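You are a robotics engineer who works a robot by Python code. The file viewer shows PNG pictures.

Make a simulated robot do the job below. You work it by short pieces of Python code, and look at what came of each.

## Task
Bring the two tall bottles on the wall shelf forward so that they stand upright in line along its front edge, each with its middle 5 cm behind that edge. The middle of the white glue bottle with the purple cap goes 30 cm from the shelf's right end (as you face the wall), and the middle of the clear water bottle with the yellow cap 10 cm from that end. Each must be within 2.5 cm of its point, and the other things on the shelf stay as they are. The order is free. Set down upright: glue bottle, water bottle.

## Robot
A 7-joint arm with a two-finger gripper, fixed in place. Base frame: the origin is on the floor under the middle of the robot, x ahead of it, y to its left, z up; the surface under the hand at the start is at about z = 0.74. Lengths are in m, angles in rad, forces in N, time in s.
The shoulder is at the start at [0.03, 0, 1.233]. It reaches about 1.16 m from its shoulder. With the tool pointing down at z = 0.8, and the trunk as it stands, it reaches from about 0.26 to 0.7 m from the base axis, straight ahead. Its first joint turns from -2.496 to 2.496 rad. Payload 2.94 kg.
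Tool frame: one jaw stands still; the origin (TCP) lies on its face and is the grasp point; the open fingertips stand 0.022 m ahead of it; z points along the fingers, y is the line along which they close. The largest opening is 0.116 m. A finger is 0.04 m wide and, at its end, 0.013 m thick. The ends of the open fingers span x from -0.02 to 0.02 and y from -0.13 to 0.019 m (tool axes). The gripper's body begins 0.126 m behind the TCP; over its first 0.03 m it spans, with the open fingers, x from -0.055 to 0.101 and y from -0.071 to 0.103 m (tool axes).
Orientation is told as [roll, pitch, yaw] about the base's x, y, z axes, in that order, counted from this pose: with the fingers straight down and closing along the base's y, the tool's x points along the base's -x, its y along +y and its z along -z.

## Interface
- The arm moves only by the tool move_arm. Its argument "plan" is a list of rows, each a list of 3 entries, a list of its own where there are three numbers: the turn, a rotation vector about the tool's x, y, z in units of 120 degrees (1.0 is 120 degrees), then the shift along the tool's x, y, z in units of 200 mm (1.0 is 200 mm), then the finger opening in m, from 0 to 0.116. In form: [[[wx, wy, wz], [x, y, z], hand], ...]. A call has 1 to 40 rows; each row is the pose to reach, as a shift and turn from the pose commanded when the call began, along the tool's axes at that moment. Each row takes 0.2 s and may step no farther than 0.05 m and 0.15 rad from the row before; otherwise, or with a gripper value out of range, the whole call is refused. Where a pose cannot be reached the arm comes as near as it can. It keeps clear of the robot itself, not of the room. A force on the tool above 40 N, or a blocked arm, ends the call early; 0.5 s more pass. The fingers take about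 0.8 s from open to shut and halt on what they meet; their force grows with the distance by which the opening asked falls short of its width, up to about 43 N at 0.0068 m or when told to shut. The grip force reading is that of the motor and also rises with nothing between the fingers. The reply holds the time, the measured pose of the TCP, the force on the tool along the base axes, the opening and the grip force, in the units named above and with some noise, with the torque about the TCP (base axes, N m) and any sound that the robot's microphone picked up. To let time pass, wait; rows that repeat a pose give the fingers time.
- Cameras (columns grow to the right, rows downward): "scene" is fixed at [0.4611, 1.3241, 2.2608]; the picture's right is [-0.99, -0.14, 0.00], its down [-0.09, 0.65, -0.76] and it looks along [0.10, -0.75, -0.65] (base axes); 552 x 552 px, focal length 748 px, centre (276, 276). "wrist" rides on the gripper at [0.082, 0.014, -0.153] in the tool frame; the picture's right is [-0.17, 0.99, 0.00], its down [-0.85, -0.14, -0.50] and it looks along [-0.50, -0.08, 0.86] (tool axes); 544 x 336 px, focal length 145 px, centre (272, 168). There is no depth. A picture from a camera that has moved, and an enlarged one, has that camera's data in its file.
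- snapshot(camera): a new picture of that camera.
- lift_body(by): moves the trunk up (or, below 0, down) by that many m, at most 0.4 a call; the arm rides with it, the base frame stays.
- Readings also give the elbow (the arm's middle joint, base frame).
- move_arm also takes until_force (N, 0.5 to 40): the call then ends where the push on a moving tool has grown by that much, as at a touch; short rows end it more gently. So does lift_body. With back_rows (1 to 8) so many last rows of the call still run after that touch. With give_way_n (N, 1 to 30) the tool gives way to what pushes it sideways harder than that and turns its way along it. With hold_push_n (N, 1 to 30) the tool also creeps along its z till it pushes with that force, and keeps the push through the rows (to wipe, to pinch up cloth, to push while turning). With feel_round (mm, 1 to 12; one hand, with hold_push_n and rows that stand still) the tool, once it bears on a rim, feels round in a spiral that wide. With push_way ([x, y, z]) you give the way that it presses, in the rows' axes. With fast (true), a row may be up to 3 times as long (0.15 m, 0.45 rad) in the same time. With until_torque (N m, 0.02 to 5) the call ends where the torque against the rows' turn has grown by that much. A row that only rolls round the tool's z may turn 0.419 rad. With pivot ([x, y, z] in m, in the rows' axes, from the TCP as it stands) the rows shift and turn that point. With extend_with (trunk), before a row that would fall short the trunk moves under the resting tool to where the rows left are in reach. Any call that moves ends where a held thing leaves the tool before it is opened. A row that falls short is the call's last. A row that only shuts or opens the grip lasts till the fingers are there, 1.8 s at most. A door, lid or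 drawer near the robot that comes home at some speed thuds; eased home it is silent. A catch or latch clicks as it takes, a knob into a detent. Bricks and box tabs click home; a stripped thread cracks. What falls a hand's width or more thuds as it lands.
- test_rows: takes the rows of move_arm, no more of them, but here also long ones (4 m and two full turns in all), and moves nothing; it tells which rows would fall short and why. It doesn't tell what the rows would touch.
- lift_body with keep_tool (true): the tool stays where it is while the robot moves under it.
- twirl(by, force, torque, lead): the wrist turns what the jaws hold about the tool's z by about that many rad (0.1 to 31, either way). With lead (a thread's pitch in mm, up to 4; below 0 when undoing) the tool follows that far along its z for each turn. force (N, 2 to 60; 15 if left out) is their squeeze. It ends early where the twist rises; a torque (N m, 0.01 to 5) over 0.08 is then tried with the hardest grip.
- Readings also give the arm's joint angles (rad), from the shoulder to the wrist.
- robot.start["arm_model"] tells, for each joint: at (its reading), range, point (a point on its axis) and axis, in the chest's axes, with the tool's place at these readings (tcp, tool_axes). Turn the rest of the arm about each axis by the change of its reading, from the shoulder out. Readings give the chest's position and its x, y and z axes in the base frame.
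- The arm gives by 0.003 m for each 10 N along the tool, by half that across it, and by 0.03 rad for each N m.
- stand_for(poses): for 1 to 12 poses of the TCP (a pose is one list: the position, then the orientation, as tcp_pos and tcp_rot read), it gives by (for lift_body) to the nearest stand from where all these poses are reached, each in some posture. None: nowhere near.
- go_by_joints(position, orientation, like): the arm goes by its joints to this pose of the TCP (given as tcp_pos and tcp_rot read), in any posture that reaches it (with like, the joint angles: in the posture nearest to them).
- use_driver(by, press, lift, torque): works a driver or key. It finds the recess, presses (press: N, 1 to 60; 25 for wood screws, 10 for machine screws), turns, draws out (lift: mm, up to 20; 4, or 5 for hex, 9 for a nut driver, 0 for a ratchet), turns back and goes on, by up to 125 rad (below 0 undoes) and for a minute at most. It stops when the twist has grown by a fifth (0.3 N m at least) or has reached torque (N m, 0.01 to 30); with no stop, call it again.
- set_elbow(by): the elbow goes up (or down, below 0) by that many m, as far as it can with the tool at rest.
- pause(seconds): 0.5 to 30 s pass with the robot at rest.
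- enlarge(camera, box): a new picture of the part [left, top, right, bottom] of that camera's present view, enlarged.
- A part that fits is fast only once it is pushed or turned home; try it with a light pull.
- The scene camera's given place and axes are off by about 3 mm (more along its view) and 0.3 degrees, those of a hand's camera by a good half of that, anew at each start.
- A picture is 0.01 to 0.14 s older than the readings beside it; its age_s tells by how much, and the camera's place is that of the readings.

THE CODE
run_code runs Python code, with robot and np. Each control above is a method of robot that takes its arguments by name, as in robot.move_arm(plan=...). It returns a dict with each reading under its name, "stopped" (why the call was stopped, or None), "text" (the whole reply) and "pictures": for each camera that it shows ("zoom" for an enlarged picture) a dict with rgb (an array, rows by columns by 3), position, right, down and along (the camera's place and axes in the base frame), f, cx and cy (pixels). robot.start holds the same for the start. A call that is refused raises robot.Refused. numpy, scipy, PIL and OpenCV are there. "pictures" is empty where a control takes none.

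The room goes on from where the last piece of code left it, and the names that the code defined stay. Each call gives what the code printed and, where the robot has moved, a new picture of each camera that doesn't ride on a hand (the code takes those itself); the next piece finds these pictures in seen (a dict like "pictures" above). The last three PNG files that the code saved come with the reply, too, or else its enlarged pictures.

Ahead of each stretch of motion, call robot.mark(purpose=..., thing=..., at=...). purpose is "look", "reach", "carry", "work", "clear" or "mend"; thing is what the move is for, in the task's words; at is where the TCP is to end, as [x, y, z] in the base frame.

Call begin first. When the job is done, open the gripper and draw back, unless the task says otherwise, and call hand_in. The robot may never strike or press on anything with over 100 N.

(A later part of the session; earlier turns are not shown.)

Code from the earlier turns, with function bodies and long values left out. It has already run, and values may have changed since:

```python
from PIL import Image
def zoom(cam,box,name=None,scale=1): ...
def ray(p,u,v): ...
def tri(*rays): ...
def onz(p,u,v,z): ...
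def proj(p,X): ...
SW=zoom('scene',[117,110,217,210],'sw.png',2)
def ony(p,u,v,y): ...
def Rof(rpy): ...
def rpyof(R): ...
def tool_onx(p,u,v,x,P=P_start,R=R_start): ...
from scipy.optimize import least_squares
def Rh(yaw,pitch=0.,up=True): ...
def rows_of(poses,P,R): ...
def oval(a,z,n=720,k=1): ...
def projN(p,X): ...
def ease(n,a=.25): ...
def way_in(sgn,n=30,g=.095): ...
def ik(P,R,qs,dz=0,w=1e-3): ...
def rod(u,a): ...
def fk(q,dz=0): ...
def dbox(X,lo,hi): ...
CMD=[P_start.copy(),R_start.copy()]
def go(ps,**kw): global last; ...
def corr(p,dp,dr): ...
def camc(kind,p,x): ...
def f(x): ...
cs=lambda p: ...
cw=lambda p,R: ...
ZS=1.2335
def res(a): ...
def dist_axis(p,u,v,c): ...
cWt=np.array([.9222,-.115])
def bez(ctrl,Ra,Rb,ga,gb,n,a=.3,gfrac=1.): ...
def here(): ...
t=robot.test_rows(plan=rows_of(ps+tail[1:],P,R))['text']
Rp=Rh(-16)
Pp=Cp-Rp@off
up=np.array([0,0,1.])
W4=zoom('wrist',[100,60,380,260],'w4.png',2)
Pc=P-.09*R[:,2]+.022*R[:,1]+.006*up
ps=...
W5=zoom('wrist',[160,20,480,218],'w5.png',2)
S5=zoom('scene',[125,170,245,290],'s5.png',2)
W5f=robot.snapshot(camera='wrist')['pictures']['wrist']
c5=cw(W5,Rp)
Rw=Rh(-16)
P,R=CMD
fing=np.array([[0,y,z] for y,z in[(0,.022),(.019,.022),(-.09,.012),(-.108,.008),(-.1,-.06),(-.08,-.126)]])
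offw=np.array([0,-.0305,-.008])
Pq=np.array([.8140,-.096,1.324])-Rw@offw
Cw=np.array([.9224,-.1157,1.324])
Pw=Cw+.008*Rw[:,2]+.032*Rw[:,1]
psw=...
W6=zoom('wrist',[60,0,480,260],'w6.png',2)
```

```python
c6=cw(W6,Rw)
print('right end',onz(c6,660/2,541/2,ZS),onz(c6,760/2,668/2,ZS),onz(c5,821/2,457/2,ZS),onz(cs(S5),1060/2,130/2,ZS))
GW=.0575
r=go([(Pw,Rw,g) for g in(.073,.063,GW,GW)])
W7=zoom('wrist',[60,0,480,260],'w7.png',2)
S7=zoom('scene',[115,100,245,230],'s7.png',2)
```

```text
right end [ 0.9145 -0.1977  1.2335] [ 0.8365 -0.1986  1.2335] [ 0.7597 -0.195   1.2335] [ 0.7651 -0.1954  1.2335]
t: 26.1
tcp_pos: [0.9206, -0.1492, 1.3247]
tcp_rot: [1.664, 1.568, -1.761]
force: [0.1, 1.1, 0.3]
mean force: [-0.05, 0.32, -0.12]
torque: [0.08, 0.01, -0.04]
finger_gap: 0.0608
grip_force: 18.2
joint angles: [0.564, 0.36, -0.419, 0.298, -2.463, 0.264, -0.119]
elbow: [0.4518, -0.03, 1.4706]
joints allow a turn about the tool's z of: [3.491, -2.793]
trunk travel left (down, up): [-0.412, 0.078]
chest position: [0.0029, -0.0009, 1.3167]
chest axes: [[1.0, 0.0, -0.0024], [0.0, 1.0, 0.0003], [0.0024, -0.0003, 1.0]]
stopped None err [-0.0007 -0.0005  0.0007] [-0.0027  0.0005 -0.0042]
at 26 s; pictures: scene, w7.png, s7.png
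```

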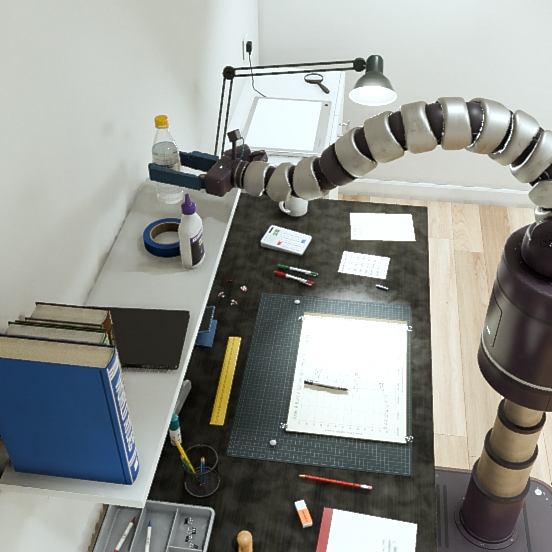

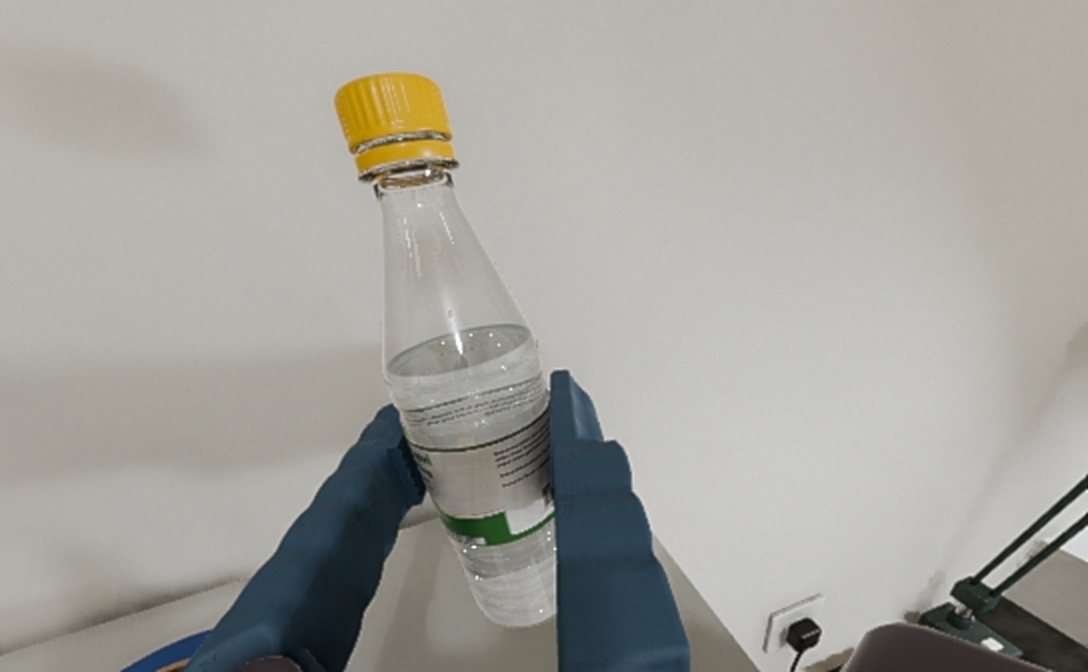

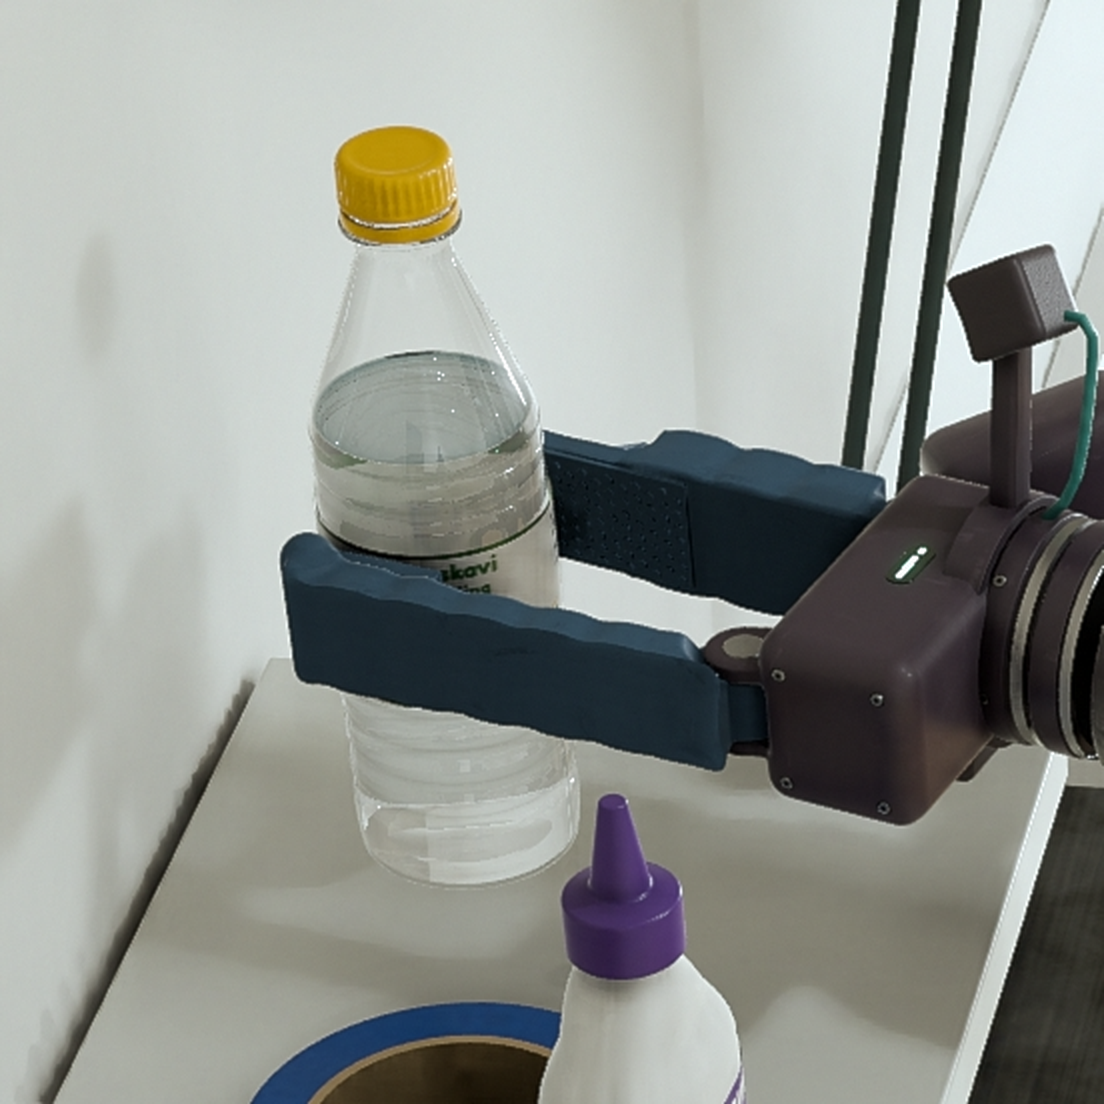

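```python
offw=np.array([0,-.031,-.008]);Pq=np.array([.8140,-.097,1.324])-Rw@offw
ps=bez([Pw,Pw+.028*up,Pq+.03*up,Pq+.005*up],Rw,Rw,GW,GW,12)
robot.mark(purpose='carry',thing='clear water bottle',at=[float(v) for v in Pq])
r=go(ps)
W8=zoom('wrist',[60,0,480,260],'w8.png',2)
S8=zoom('scene',[140,110,270,240],'s8.png',2)
```

```text
t: 28.1
tcp_pos: [0.8494, -0.1343, 1.3476]
tcp_rot: [0.66, 1.566, -2.761]
force: [-0.3, 0.2, 0.7]
torque: [0.0, -0.06, -0.01]
finger_gap: 0.0576
grip_force: 0.1
joint angles: [0.513, 0.267, -0.536, 0.403, -2.416, 0.284, 0.255]
elbow: [0.4047, 0.0324, 1.4987]
joints allow a turn about the tool's z of: [2.967, -3.142]
trunk travel left (down, up): [-0.412, 0.078]
chest position: [0.0026, -0.0008, 1.3167]
chest axes: [[1.0, -0.0001, -0.0022], [0.0001, 1.0, 0.0002], [0.0022, -0.0002, 1.0]]
stopped in row 8: the held thing left the tool; the commanded pose is now the measured one
stopped stopped in row 8: the held thing left the tool; the commanded pose is now the measured one err [ 0.0363 -0.0053  0.0186] [-0.0018  0.0045 -0.0002]
at 28 s; pictures: scene, w8.png, s8.png
```

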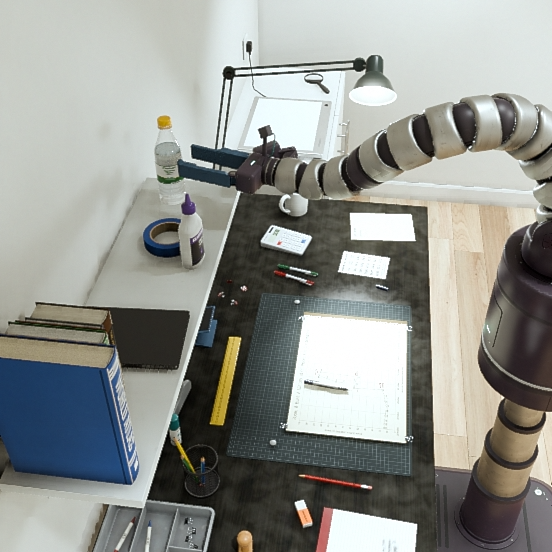

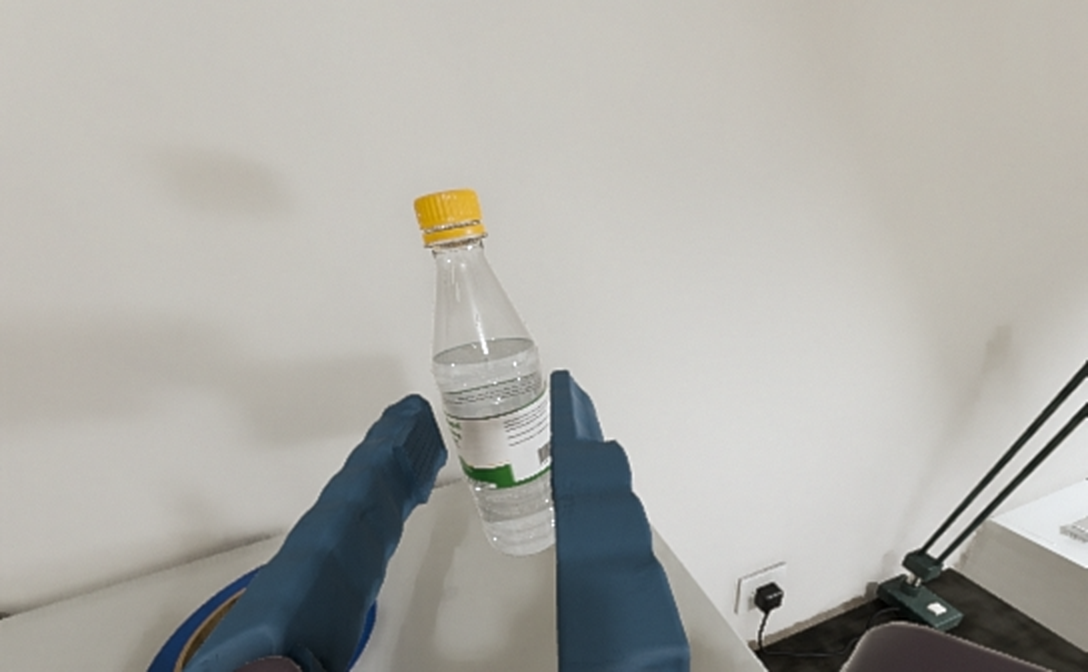

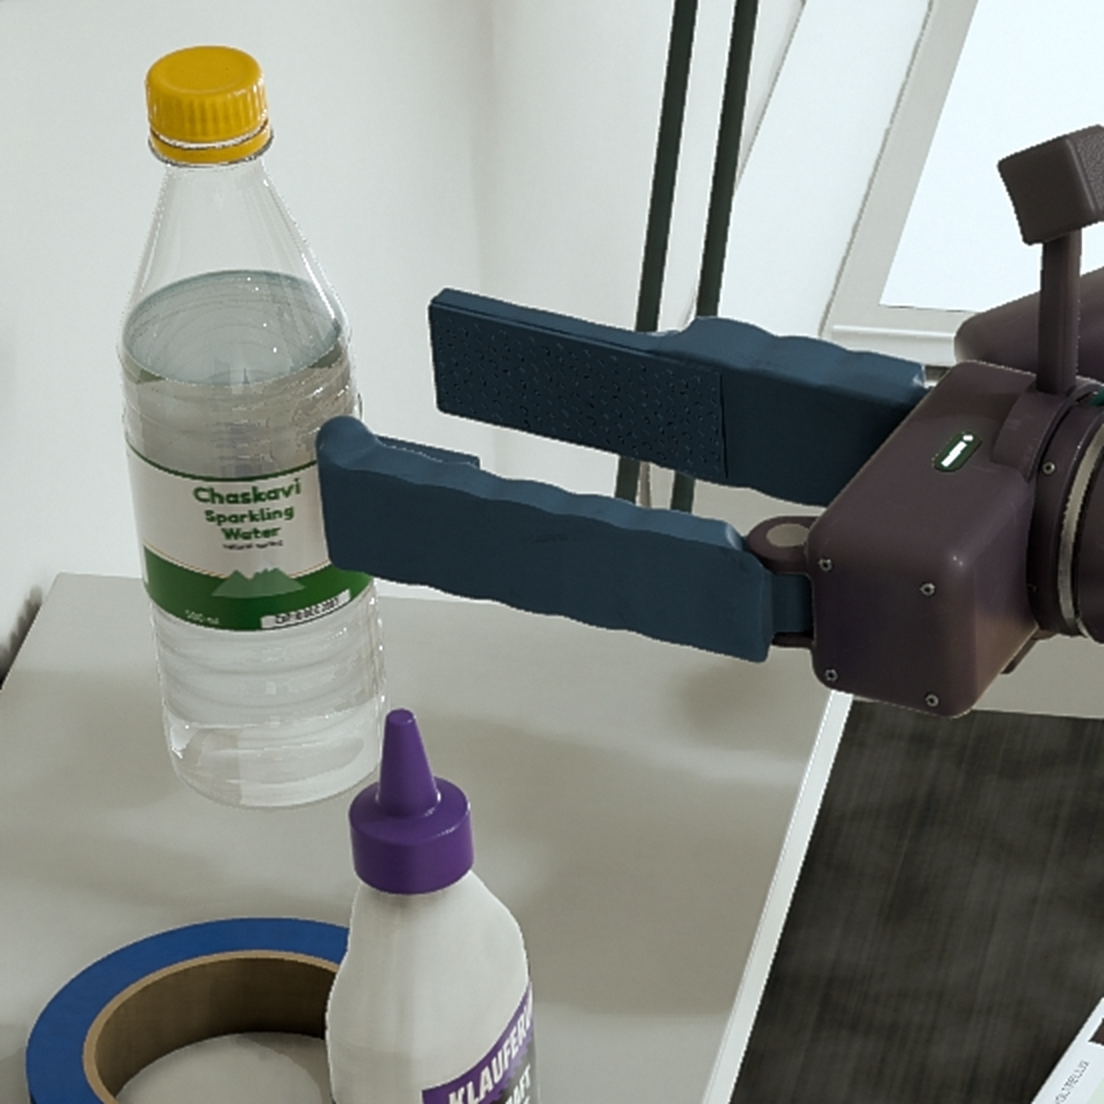

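```python
P8,R8=CMD
c8=cw(W8,Rw);s8=cs(S8)
print('cap',tri(ray(s8,204/2,70/2),ray(c8,446/2,198/2)),'level',tri(ray(s8,234/2,327/2),ray(c8,483/2,351/2)))
def fitcyl(lst,c0):
    r=least_squares(lambda a:[abs(dist_axis(p,u,v,a[:2]))-a[2] for p,u,v in lst],list(c0)+[.032]);return r.x,r.fun
print(fitcyl([(s8,126,443),(s8,146,585),(s8,373,570),(c8,444,415),(c8,462,470),(c8,547,390)],[.914,-.115]))
for n,(u,v,x) in dict(f1=(430,307,.017),f2=(723,375,.017),pad_rear=(479,457,.014),pad_front=(375,436,.014),mtip=(342,417,.017),mend=(318,440,.017),bolt=(786,535,.022)).items():
    print(n,tool_onx(s8,u/2,v/2,x,P8,R8))
W8p=zoom('wrist',[175,140,285,208],'w8p.png',2)
W8b=zoom('wrist',[175,115,340,217],'w8b.png',2)
S8b=zoom('scene',[145,122,237,214],'s8b.png',2)
```

```text
cap (array([ 0.9156, -0.1168,  1.4464]), [0.0002742304677401858, 0.0002742304677403661]) level (array([ 0.9149, -0.1153,  1.3705]), [0.0005704225596813214, 0.000570422559681398])
(array([ 0.9152, -0.1152,  0.032 ]), array([-0.    , -0.0006, -0.0009,  0.0001,  0.0007,  0.0008]))
f1 [0.017  0.0018 0.0191]
f2 [ 0.017   0.0022 -0.07  ]
pad_rear [ 0.014  -0.0555 -0.027 ]
pad_front [ 0.014  -0.0573  0.0033]
mtip [ 0.017  -0.0567  0.0133]
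mend [ 0.017  -0.0691  0.0135]
bolt [ 0.022 -0.068 -0.124]
at 28 s; pictures: w8p.png, w8b.png, s8b.png
```

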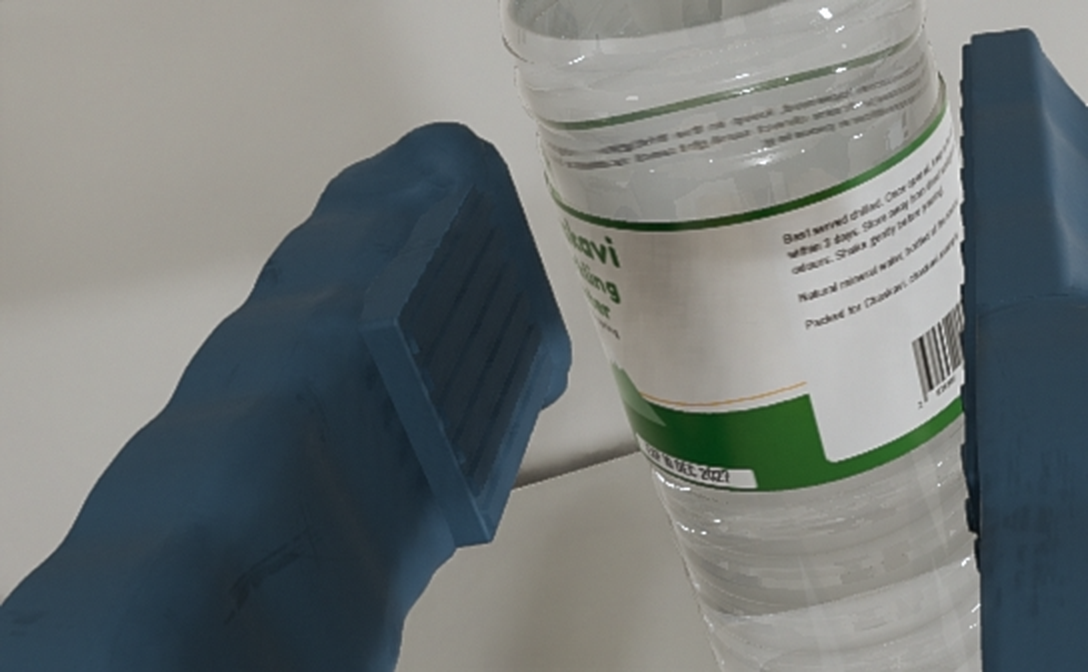

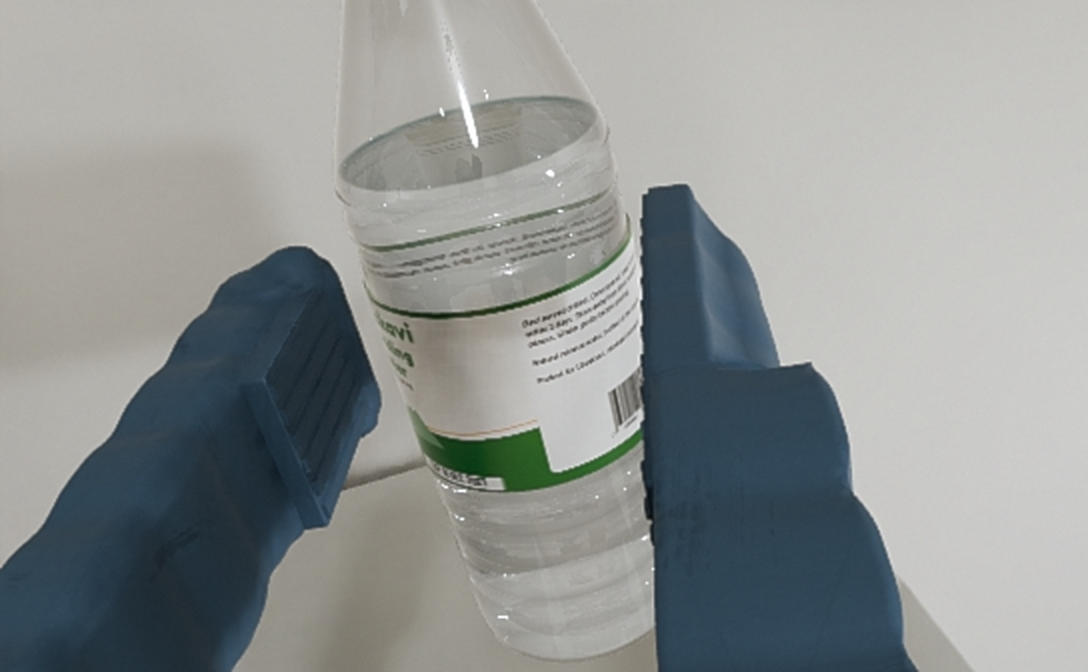

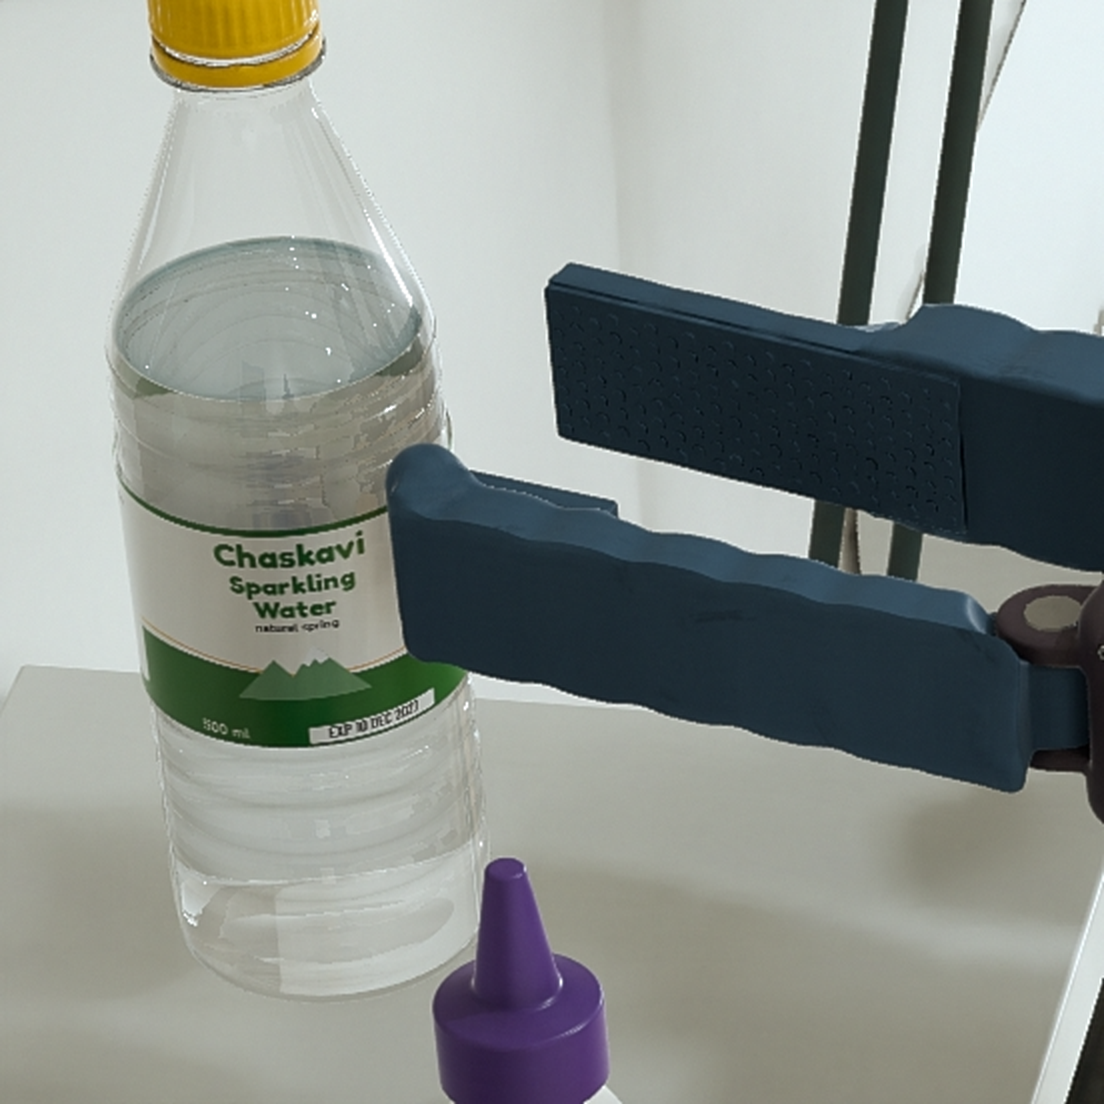

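```python
Cw=np.array([.9152,-.1155,1.321]);Pw=Cw+.013*Rw[:,2]+.032*Rw[:,1]
P,R=CMD
ps=[(P,R,.078)]+bez([P,Pw-.05*Rw[:,2]+.008*Rw[:,1]+.005*up,Pw-.01*Rw[:,2]+.009*Rw[:,1],Pw],R,Rw,.088,.088,9,a=.4)
for p,Rr,g in ps:print(Rr.T@(Cw-p),g)
robot.mark(purpose='mend',thing='clear water bottle',at=[float(v) for v in Pw])
r=go(ps)
W9=zoom('wrist',[60,0,480,260])
print('cap expected px',2*proj(cw(W9,Rw),[.9154,-.116,1.4464]))
assert r['stopped'] is None and np.linalg.norm(np.array(r['tcp_pos'])-Pw)<.004
GW=.048
r=go([(Pw,Rw,g) for g in(.07,GW,GW)])
W10=zoom('wrist',[60,0,480,260],'w10.png',2)
S10=zoom('scene',[115,100,245,230],'s10.png',2)
```

```text
[-0.0263 -0.0363  0.0582] 0.078
[-0.0244 -0.0366  0.0563] 0.088
[-0.0198 -0.0374  0.0505] 0.088
[-0.0141 -0.0383  0.0413] 0.088
[-0.009  -0.0389  0.0302] 0.088
[-0.0052 -0.0389  0.0185] 0.088
[-0.0023 -0.0381  0.0067] 0.088
[-0.0007 -0.0362 -0.0039] 0.088
[-0.0001 -0.0335 -0.0108] 0.088
[ 0.    -0.032 -0.013] 0.088
t: 31.6
tcp_pos: [0.9169, -0.1519, 1.3201]
tcp_rot: [-2.709, 1.568, 0.15]
force: [0.1, -0.7, 0.2]
torque: [0.0, -0.01, 0.02]
finger_gap: 0.0877
grip_force: 0.0
joint angles: [0.595, 0.361, -0.44, 0.297, -2.454, 0.265, -0.106]
elbow: [0.4485, -0.0306, 1.4637]
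joints allow a turn about the tool's z of: [3.316, -2.793]
trunk travel left (down, up): [-0.412, 0.078]
chest position: [0.0028, -0.0011, 1.3167]
chest axes: [[1.0, 0.0, -0.0023], [0.0, 1.0, 0.0004], [0.0023, -0.0004, 1.0]]
stopped None err [-0.002  -0.0021 -0.0009] [ 0.0004 -0.0028 -0.0033]
cap expected px [357.623   75.6622]
t: 32.8
tcp_pos: [0.9182, -0.1512, 1.3206]
tcp_rot: [-1.641, 1.567, 1.218]
force: [0.1, 2.5, 2.4]
mean force: [0.34, 0.82, 1.15]
torque: [0.15, -0.04, 0.01]
finger_gap: 0.0592
grip_force: 42.1
joint angles: [0.592, 0.361, -0.438, 0.295, -2.45, 0.264, -0.11]
elbow: [0.4523, -0.0341, 1.4647]
joints allow a turn about the tool's z of: [3.316, -2.793]
trunk travel left (down, up): [-0.412, 0.078]
chest position: [0.0025, -0.0006, 1.3167]
chest axes: [[1.0, 0.0001, -0.0021], [-0.0001, 1.0, 0.0001], [0.0021, -0.0001, 1.0]]
stopped None err [-0.0007 -0.0014 -0.0004] [ 0.0036 -0.0013 -0.0033]
at 33 s; pictures: scene, w10.png, s10.png
```

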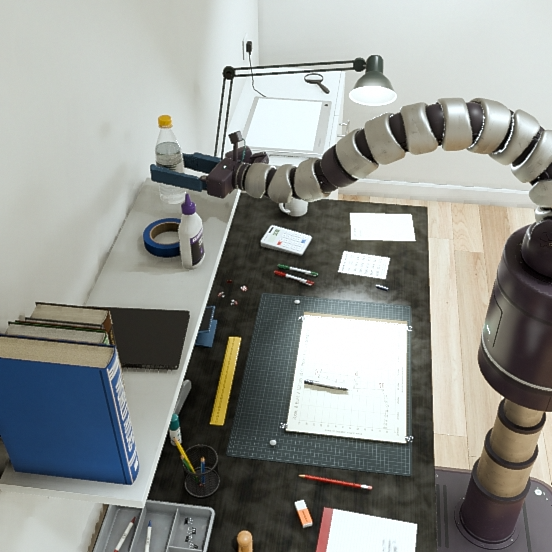

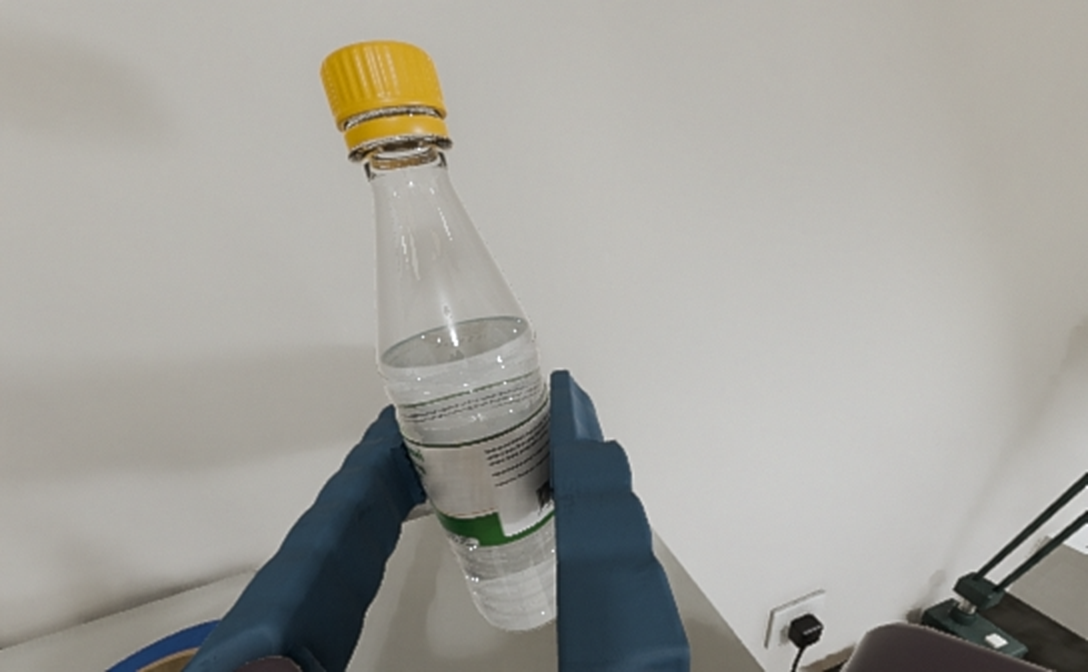

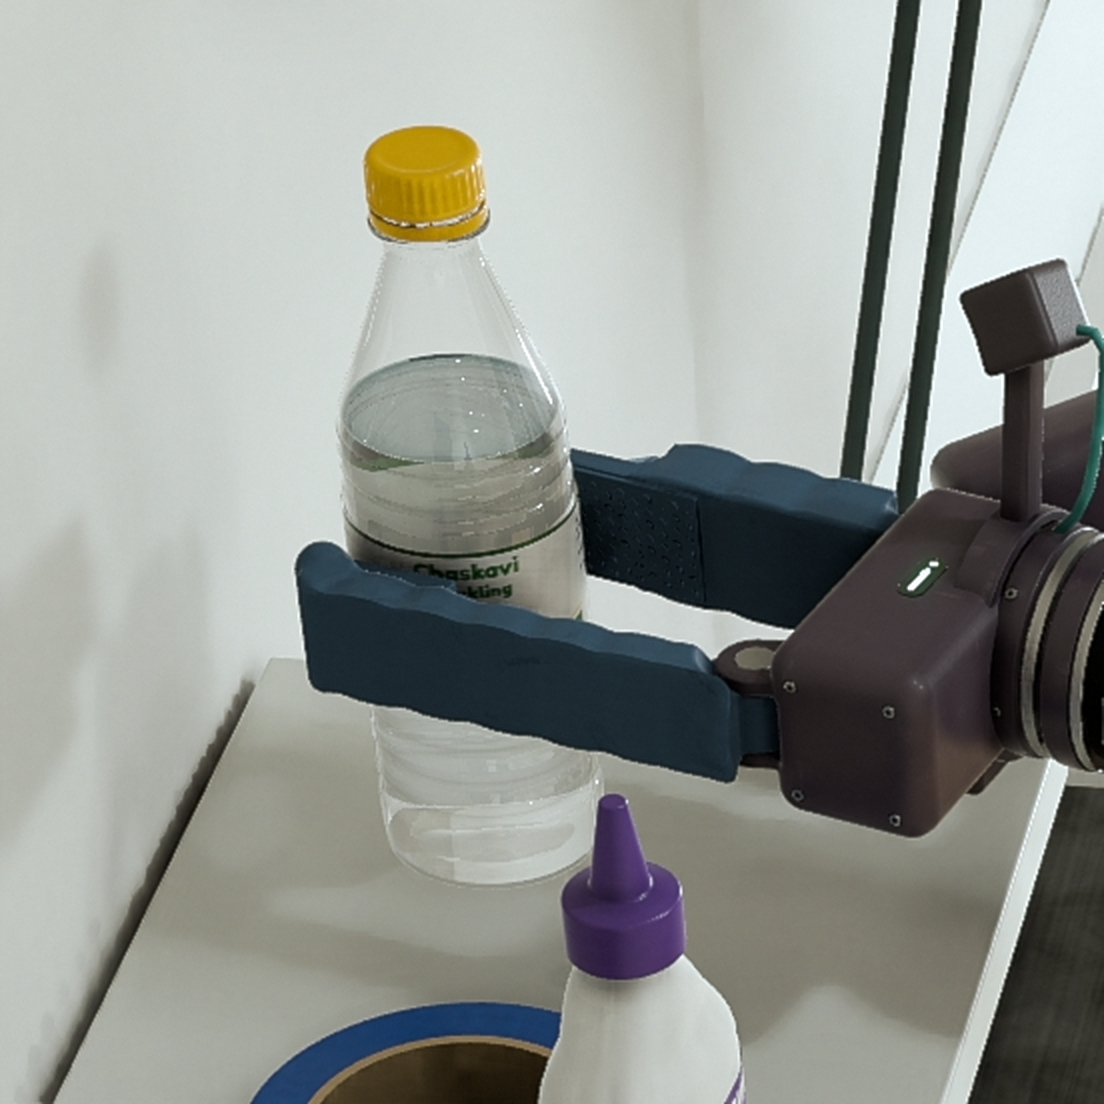

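```python
offw=np.array([0,-.030,-.014]);Pq=np.array([.8140,-.097,1.321])-Rw@offw
robot.mark(purpose='carry',thing='clear water bottle',at=[float(v) for v in Pq])
r=go([(Pw+h*up,Rw,GW) for h in(.002,.006,.009)])
W11=zoom('wrist',[60,0,480,260],'w11.png',2)
S11=zoom('scene',[115,100,245,230],'s11.png',2)
```

```text
t: 33.9
tcp_pos: [0.9179, -0.1522, 1.328]
tcp_rot: [1.64, 1.567, -1.784]
force: [-0.3, -1.0, -3.8]
torque: [-0.12, -0.02, 0.01]
finger_gap: 0.059
grip_force: 42.5
joint angles: [0.59, 0.354, -0.44, 0.298, -2.447, 0.26, -0.106]
elbow: [0.4472, -0.0283, 1.4737]
joints allow a turn about the tool's z of: [3.316, -2.793]
trunk travel left (down, up): [-0.412, 0.078]
chest position: [0.0032, -0.0012, 1.3167]
chest axes: [[1.0, 0.0, -0.0027], [0.0, 1.0, 0.0005], [0.0027, -0.0005, 1.0]]
stopped None err [-0.001  -0.0024 -0.002 ] [-0.0037  0.0008 -0.0032]
at 34 s; pictures: scene, w11.png, s11.png
```

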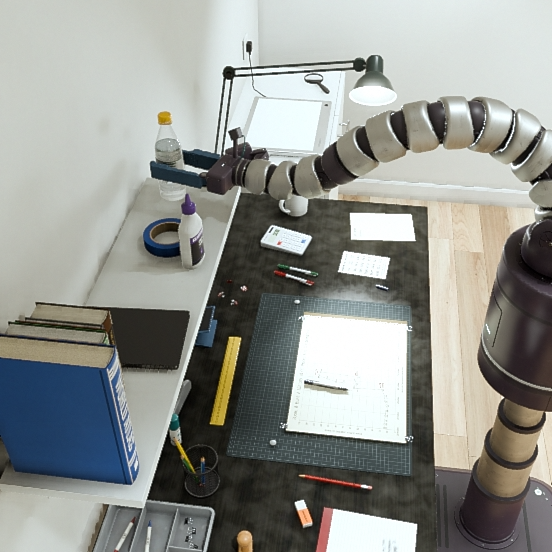

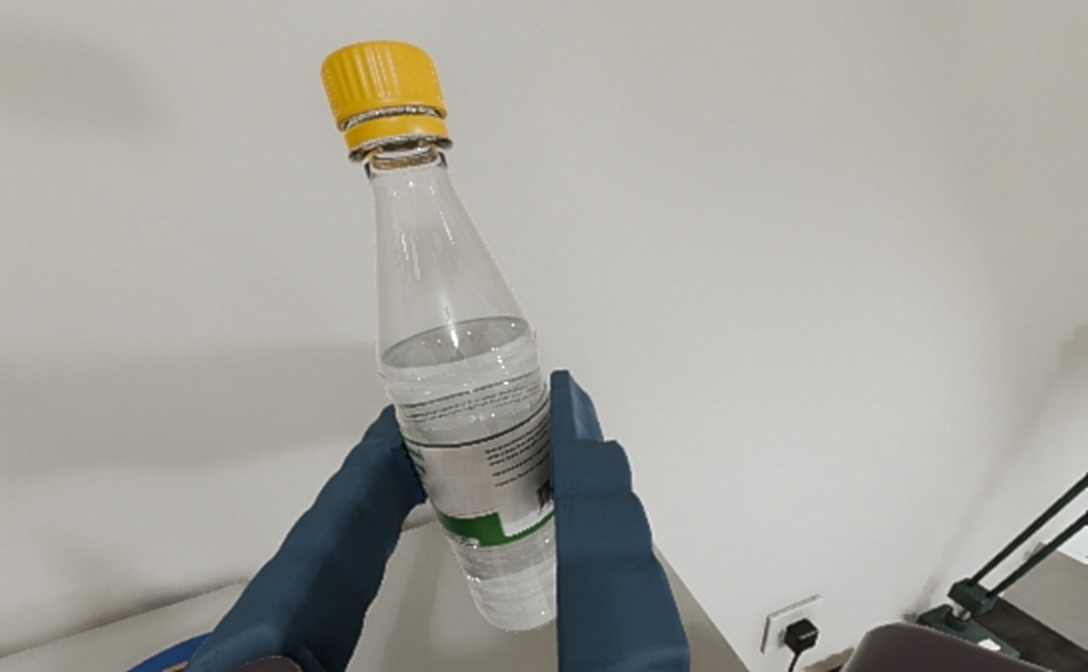

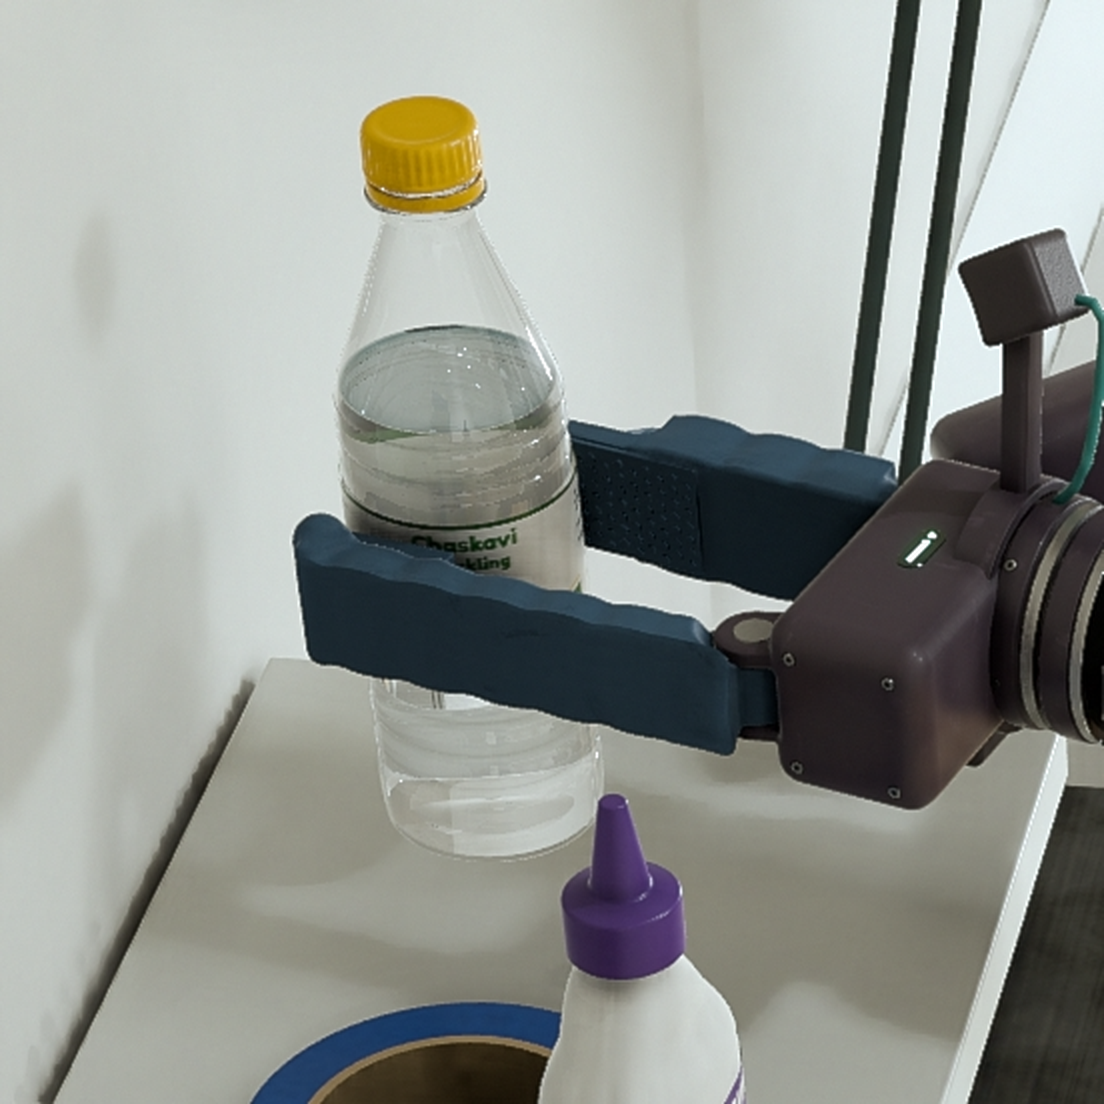

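```python
Pq=Pq+[.001,.002,0]
P,R=CMD
r=go(bez([P,P+[-.015,.002,.008],Pq+[.008,0,.02],Pq+.006*up],Rw,Rw,GW,GW,11,a=.4))
assert r['stopped'] is None and r['grip_force']>35
r=go([(Pq+h*up,Rw,GW) for h in(.003,.001,-.0005,-.002,-.0035)],until_force=3.5)
W12=zoom('wrist',[60,0,480,260],'w12.png',2)
S12=zoom('scene',[150,110,280,240],'s12.png',2)
```

```text
t: 37.2
tcp_pos: [0.8197, -0.1288, 1.3277]
tcp_rot: [1.826, 1.568, -1.599]
force: [-0.5, 0.2, -4.0]
torque: [-0.12, -0.01, -0.02]
finger_gap: 0.059
grip_force: 43.0
joint angles: [0.405, 0.269, -0.52, 0.454, -2.412, 0.33, 0.34]
elbow: [0.3942, 0.0524, 1.4904]
joints allow a turn about the tool's z of: [2.967, -3.316]
trunk travel left (down, up): [-0.412, 0.078]
chest position: [0.0015, -0.0003, 1.3194]
chest axes: [[1.0, 0.0, -0.0024], [0.0, 1.0, 0.0001], [0.0024, -0.0001, 1.0]]
stopped None err [-0.0005 -0.0011  0.0007] [-0.0028  0.0001 -0.0042]
t: 38.8
tcp_pos: [0.8201, -0.1294, 1.32]
tcp_rot: [2.034, 1.569, -1.387]
force: [0.6, 0.6, -1.0]
torque: [-0.1, -0.01, -0.01]
finger_gap: 0.059
grip_force: 43.0
joint angles: [0.41, 0.274, -0.52, 0.452, -2.407, 0.333, 0.332]
elbow: [0.4016, 0.0508, 1.4861]
joints allow a turn about the tool's z of: [2.967, -3.316]
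trunk travel left (down, up): [-0.414, 0.076]
chest position: [0.0012, -0.0002, 1.3194]
chest axes: [[1.0, 0.0, -0.0021], [0.0, 1.0, 0.0001], [0.0021, -0.0001, 1.0]]
stopped in row 5: the force on the tool changed by as much as was asked; the commanded pose now lies on the row's line, as far along as the tool got
stopped stopped in row 5: the force on the tool changed by as much as was asked; the commanded pose now lies on the row's line, as far along as the tool got err [-0.0001 -0.0017  0.0025] [-0.0018 -0.0003 -0.0002]
at 39 s; pictures: scene, w12.png, s12.png
```

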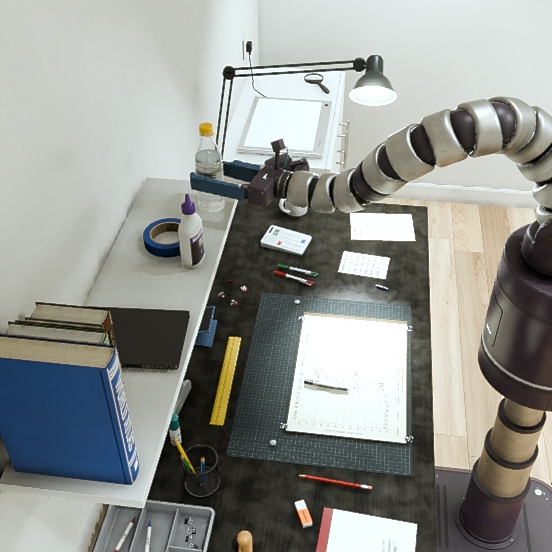

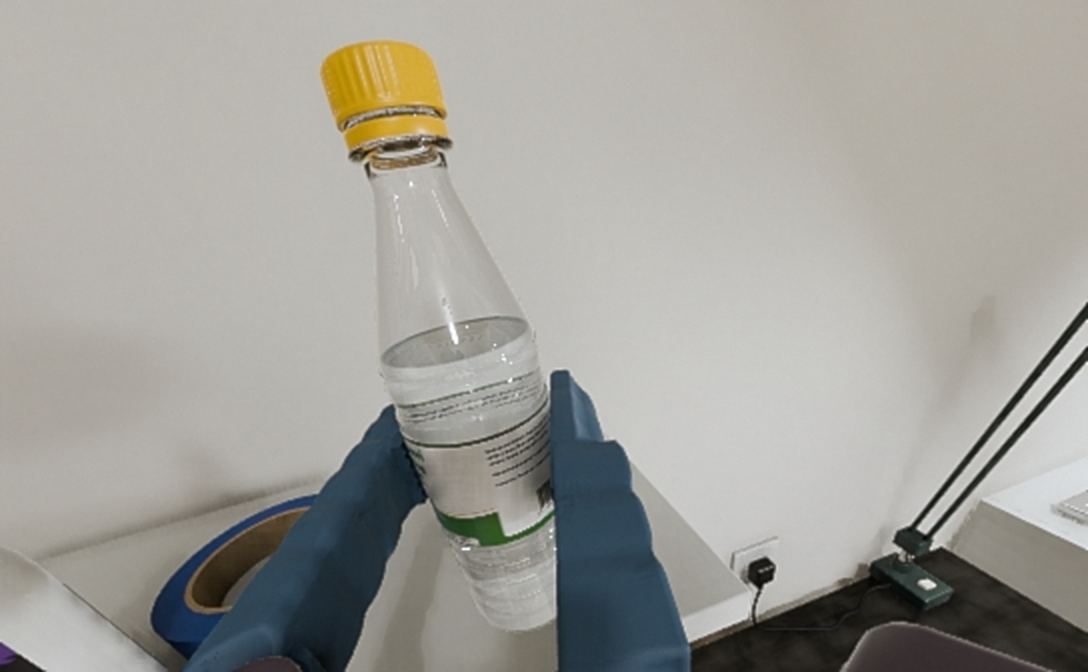

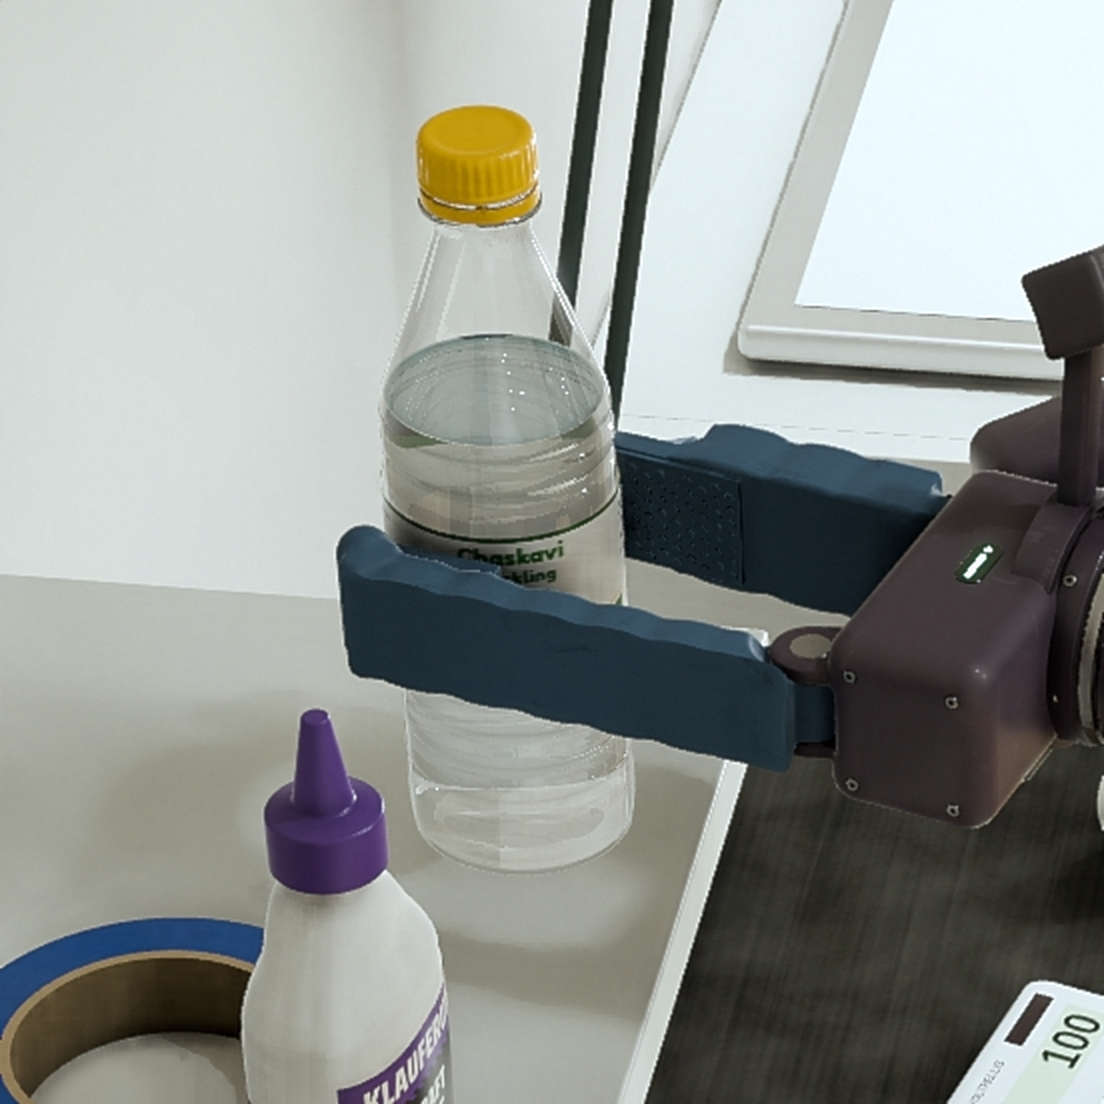

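```python
cap=onz(cs(S12),476/2,131/2,1.4464);print('cap',cap)
assert np.linalg.norm(cap[:2]-[.8145,-.0965])<.01
CMD[:]=[Pq-.001*up,Rw]
P,R=CMD
Pc=P-.15*R[:,2]+.008*R[:,1]+.02*up
ps=[(P,R,.07),(P+.002*R[:,1],R,.09)]+bez([P+.002*R[:,1],P+.011*R[:,1]-.002*R[:,2],P+.009*R[:,1]-.06*R[:,2],Pc],R,R,.095,.116,10)
t=robot.test_rows(plan=rows_of(ps,P,R))['text'];print(t);assert 'every row' in t
robot.mark(purpose='clear',thing='clear water bottle',at=[float(v) for v in Pc])
r=go(ps)
W13=zoom('wrist',[0,10,440,282],'w13.png',2)
S13=zoom('scene',[120,115,280,275],'s13.png',2)
```

```text
cap [ 0.8164 -0.0976  1.4464]
would fall short: row 11, 12 (row 11: joint 4 at its end (1 is at the shoulder); short by 0.013 m and 0.0 rad; the last pose is in reach with the trunk moved by -0.15 m; with extend_with the robot looks for a place from which the rows are in reach)
Traceback (most recent call last):
  File "code30", line 7, in <module>
    t=robot.test_rows(plan=rows_of(ps,P,R))['text'];print(t);assert 'every row' in t
                                                                    ^^^^^^^^^^^^^^^^
AssertionError
at 39 s; pictures: scene
```

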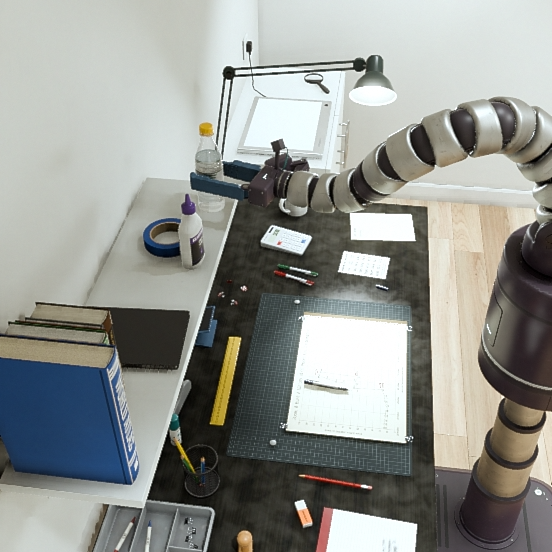

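```python
for h in (.05,.07,.09,.12):
    Pc=P-.15*R[:,2]+.008*R[:,1]+h*up
    ps=[(P,R,.07),(P+.002*R[:,1],R,.09)]+bez([P+.002*R[:,1],P+.012*R[:,1]-.002*R[:,2],P+.009*R[:,1]-.09*R[:,2],Pc],R,R,.095,.116,11)
    t=robot.test_rows(plan=rows_of(ps,P,R))['text'];print(h,t)
    if 'every row' in t:break
assert 'every row' in t
robot.mark(purpose='clear',thing='clear water bottle',at=[float(v) for v in Pc])
r=go(ps)
W13=zoom('wrist',[0,10,440,282],'w13.png',2)
S13=zoom('scene',[120,115,280,275],'s13.png',2)
```

```text
0.05 would fall short: row 11, 12, 13 (row 11: joint 4 at its end (1 is at the shoulder); short by 0.006 m and 0.0 rad; the last pose is in reach with the trunk moved by -0.1 m; with extend_with the robot looks for a place from which the rows are in reach)
0.07 would fall short: row 11, 12, 13 (row 11: joint 4 at its end (1 is at the shoulder); short by 0.009 m and 0.0 rad; the last pose is in reach with the trunk moved by -0.1 m; with extend_with the robot looks for a place from which the rows are in reach)
0.09 would fall short: row 11, 12, 13 (row 11: joint 4 at its end (1 is at the shoulder); short by 0.009 m and 0.0 rad; the last pose is in reach with the trunk moved by -0.1 m; with extend_with the robot looks for a place from which the rows are in reach)
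0.12 would fall short: row 11, 12, 13 (row 11: joint 4 at its end (1 is at the shoulder); short by 0.008 m and 0.0 rad; the last pose is in reach with the trunk moved by -0.05 m; with extend_with the robot looks for a place from which the rows are in reach)
Traceback (most recent call last):
  File "code31", line 6, in <module>
    assert 'every row' in t
           ^^^^^^^^^^^^^^^^
AssertionError
at 39 s; pictures: scene
```

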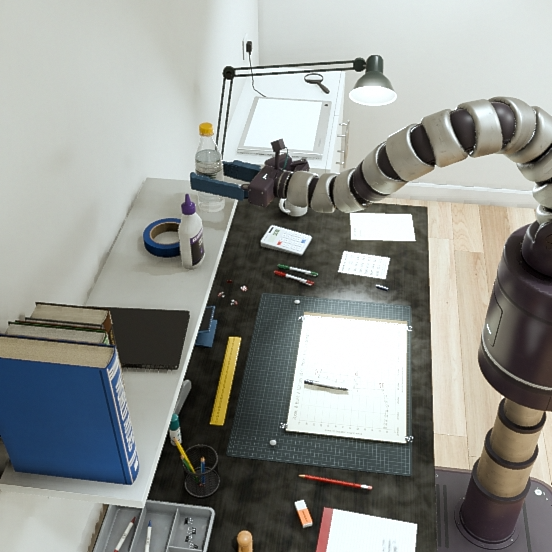

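```python
for d,h,pit in ((.135,.02,0),(.14,.02,8),(.125,.02,0)):
    Pc=P-d*R[:,2]+.012*R[:,1]+h*up
    ps=[(P,R,.07),(P+.002*R[:,1],R,.09)]+bez([P+.002*R[:,1],P+.012*R[:,1]-.002*R[:,2],P+.009*R[:,1]-.07*R[:,2],Pc],R,Rh(-16,pit),.095,.116,10)
    t=robot.test_rows(plan=rows_of(ps,P,R))['text'];print(d,h,pit,t)
    if 'every row' in t:break
assert 'every row' in t
robot.mark(purpose='clear',thing='clear water bottle',at=[float(v) for v in Pc])
r=go(ps)
W13=zoom('wrist',[0,10,440,282],'w13.png',2)
S13=zoom('scene',[120,115,280,275],'s13.png',2)
```

```text
0.135 0.02 0 would fall short: row 12 (row 12: joint 4 at its end (1 is at the shoulder); short by 0.005 m and 0.0 rad; the last pose is in reach with the trunk moved by 0.05 m; with extend_with the robot looks for a place from which the rows are in reach)
0.14 0.02 8 would fall short: row 12 (row 12: joint 4 at its end (1 is at the shoulder); short by 0.003 m and 0.0 rad; the last pose is in reach with the trunk moved by -0.05 m; with extend_with the robot looks for a place from which the rows are in reach)
0.125 0.02 0 every row is in reach
t: 42.4
tcp_pos: [0.6966, -0.1056, 1.3412]
tcp_rot: [2.919, 1.566, -0.506]
force: [-0.3, 0.3, -0.3]
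torque: [0.02, 0.0, -0.01]
finger_gap: 0.1153
grip_force: 0.1
joint angles: [-0.007, 0.229, -0.471, 0.635, -2.372, 0.417, 0.688]
elbow: [0.3318, 0.1327, 1.4968]
joints allow a turn about the tool's z of: [2.967, -3.84]
trunk travel left (down, up): [-0.414, 0.076]
chest position: [0.0022, 0.0014, 1.3207]
chest axes: [[1.0, 0.0, -0.0017], [0.0, 1.0, -0.0002], [0.0017, 0.0002, 1.0]]
stopped None err [-0.0001 -0.0008  0.0012] [-0.0023 -0.0042 -0.0042]
at 42 s; pictures: scene, w13.png, s13.png
```

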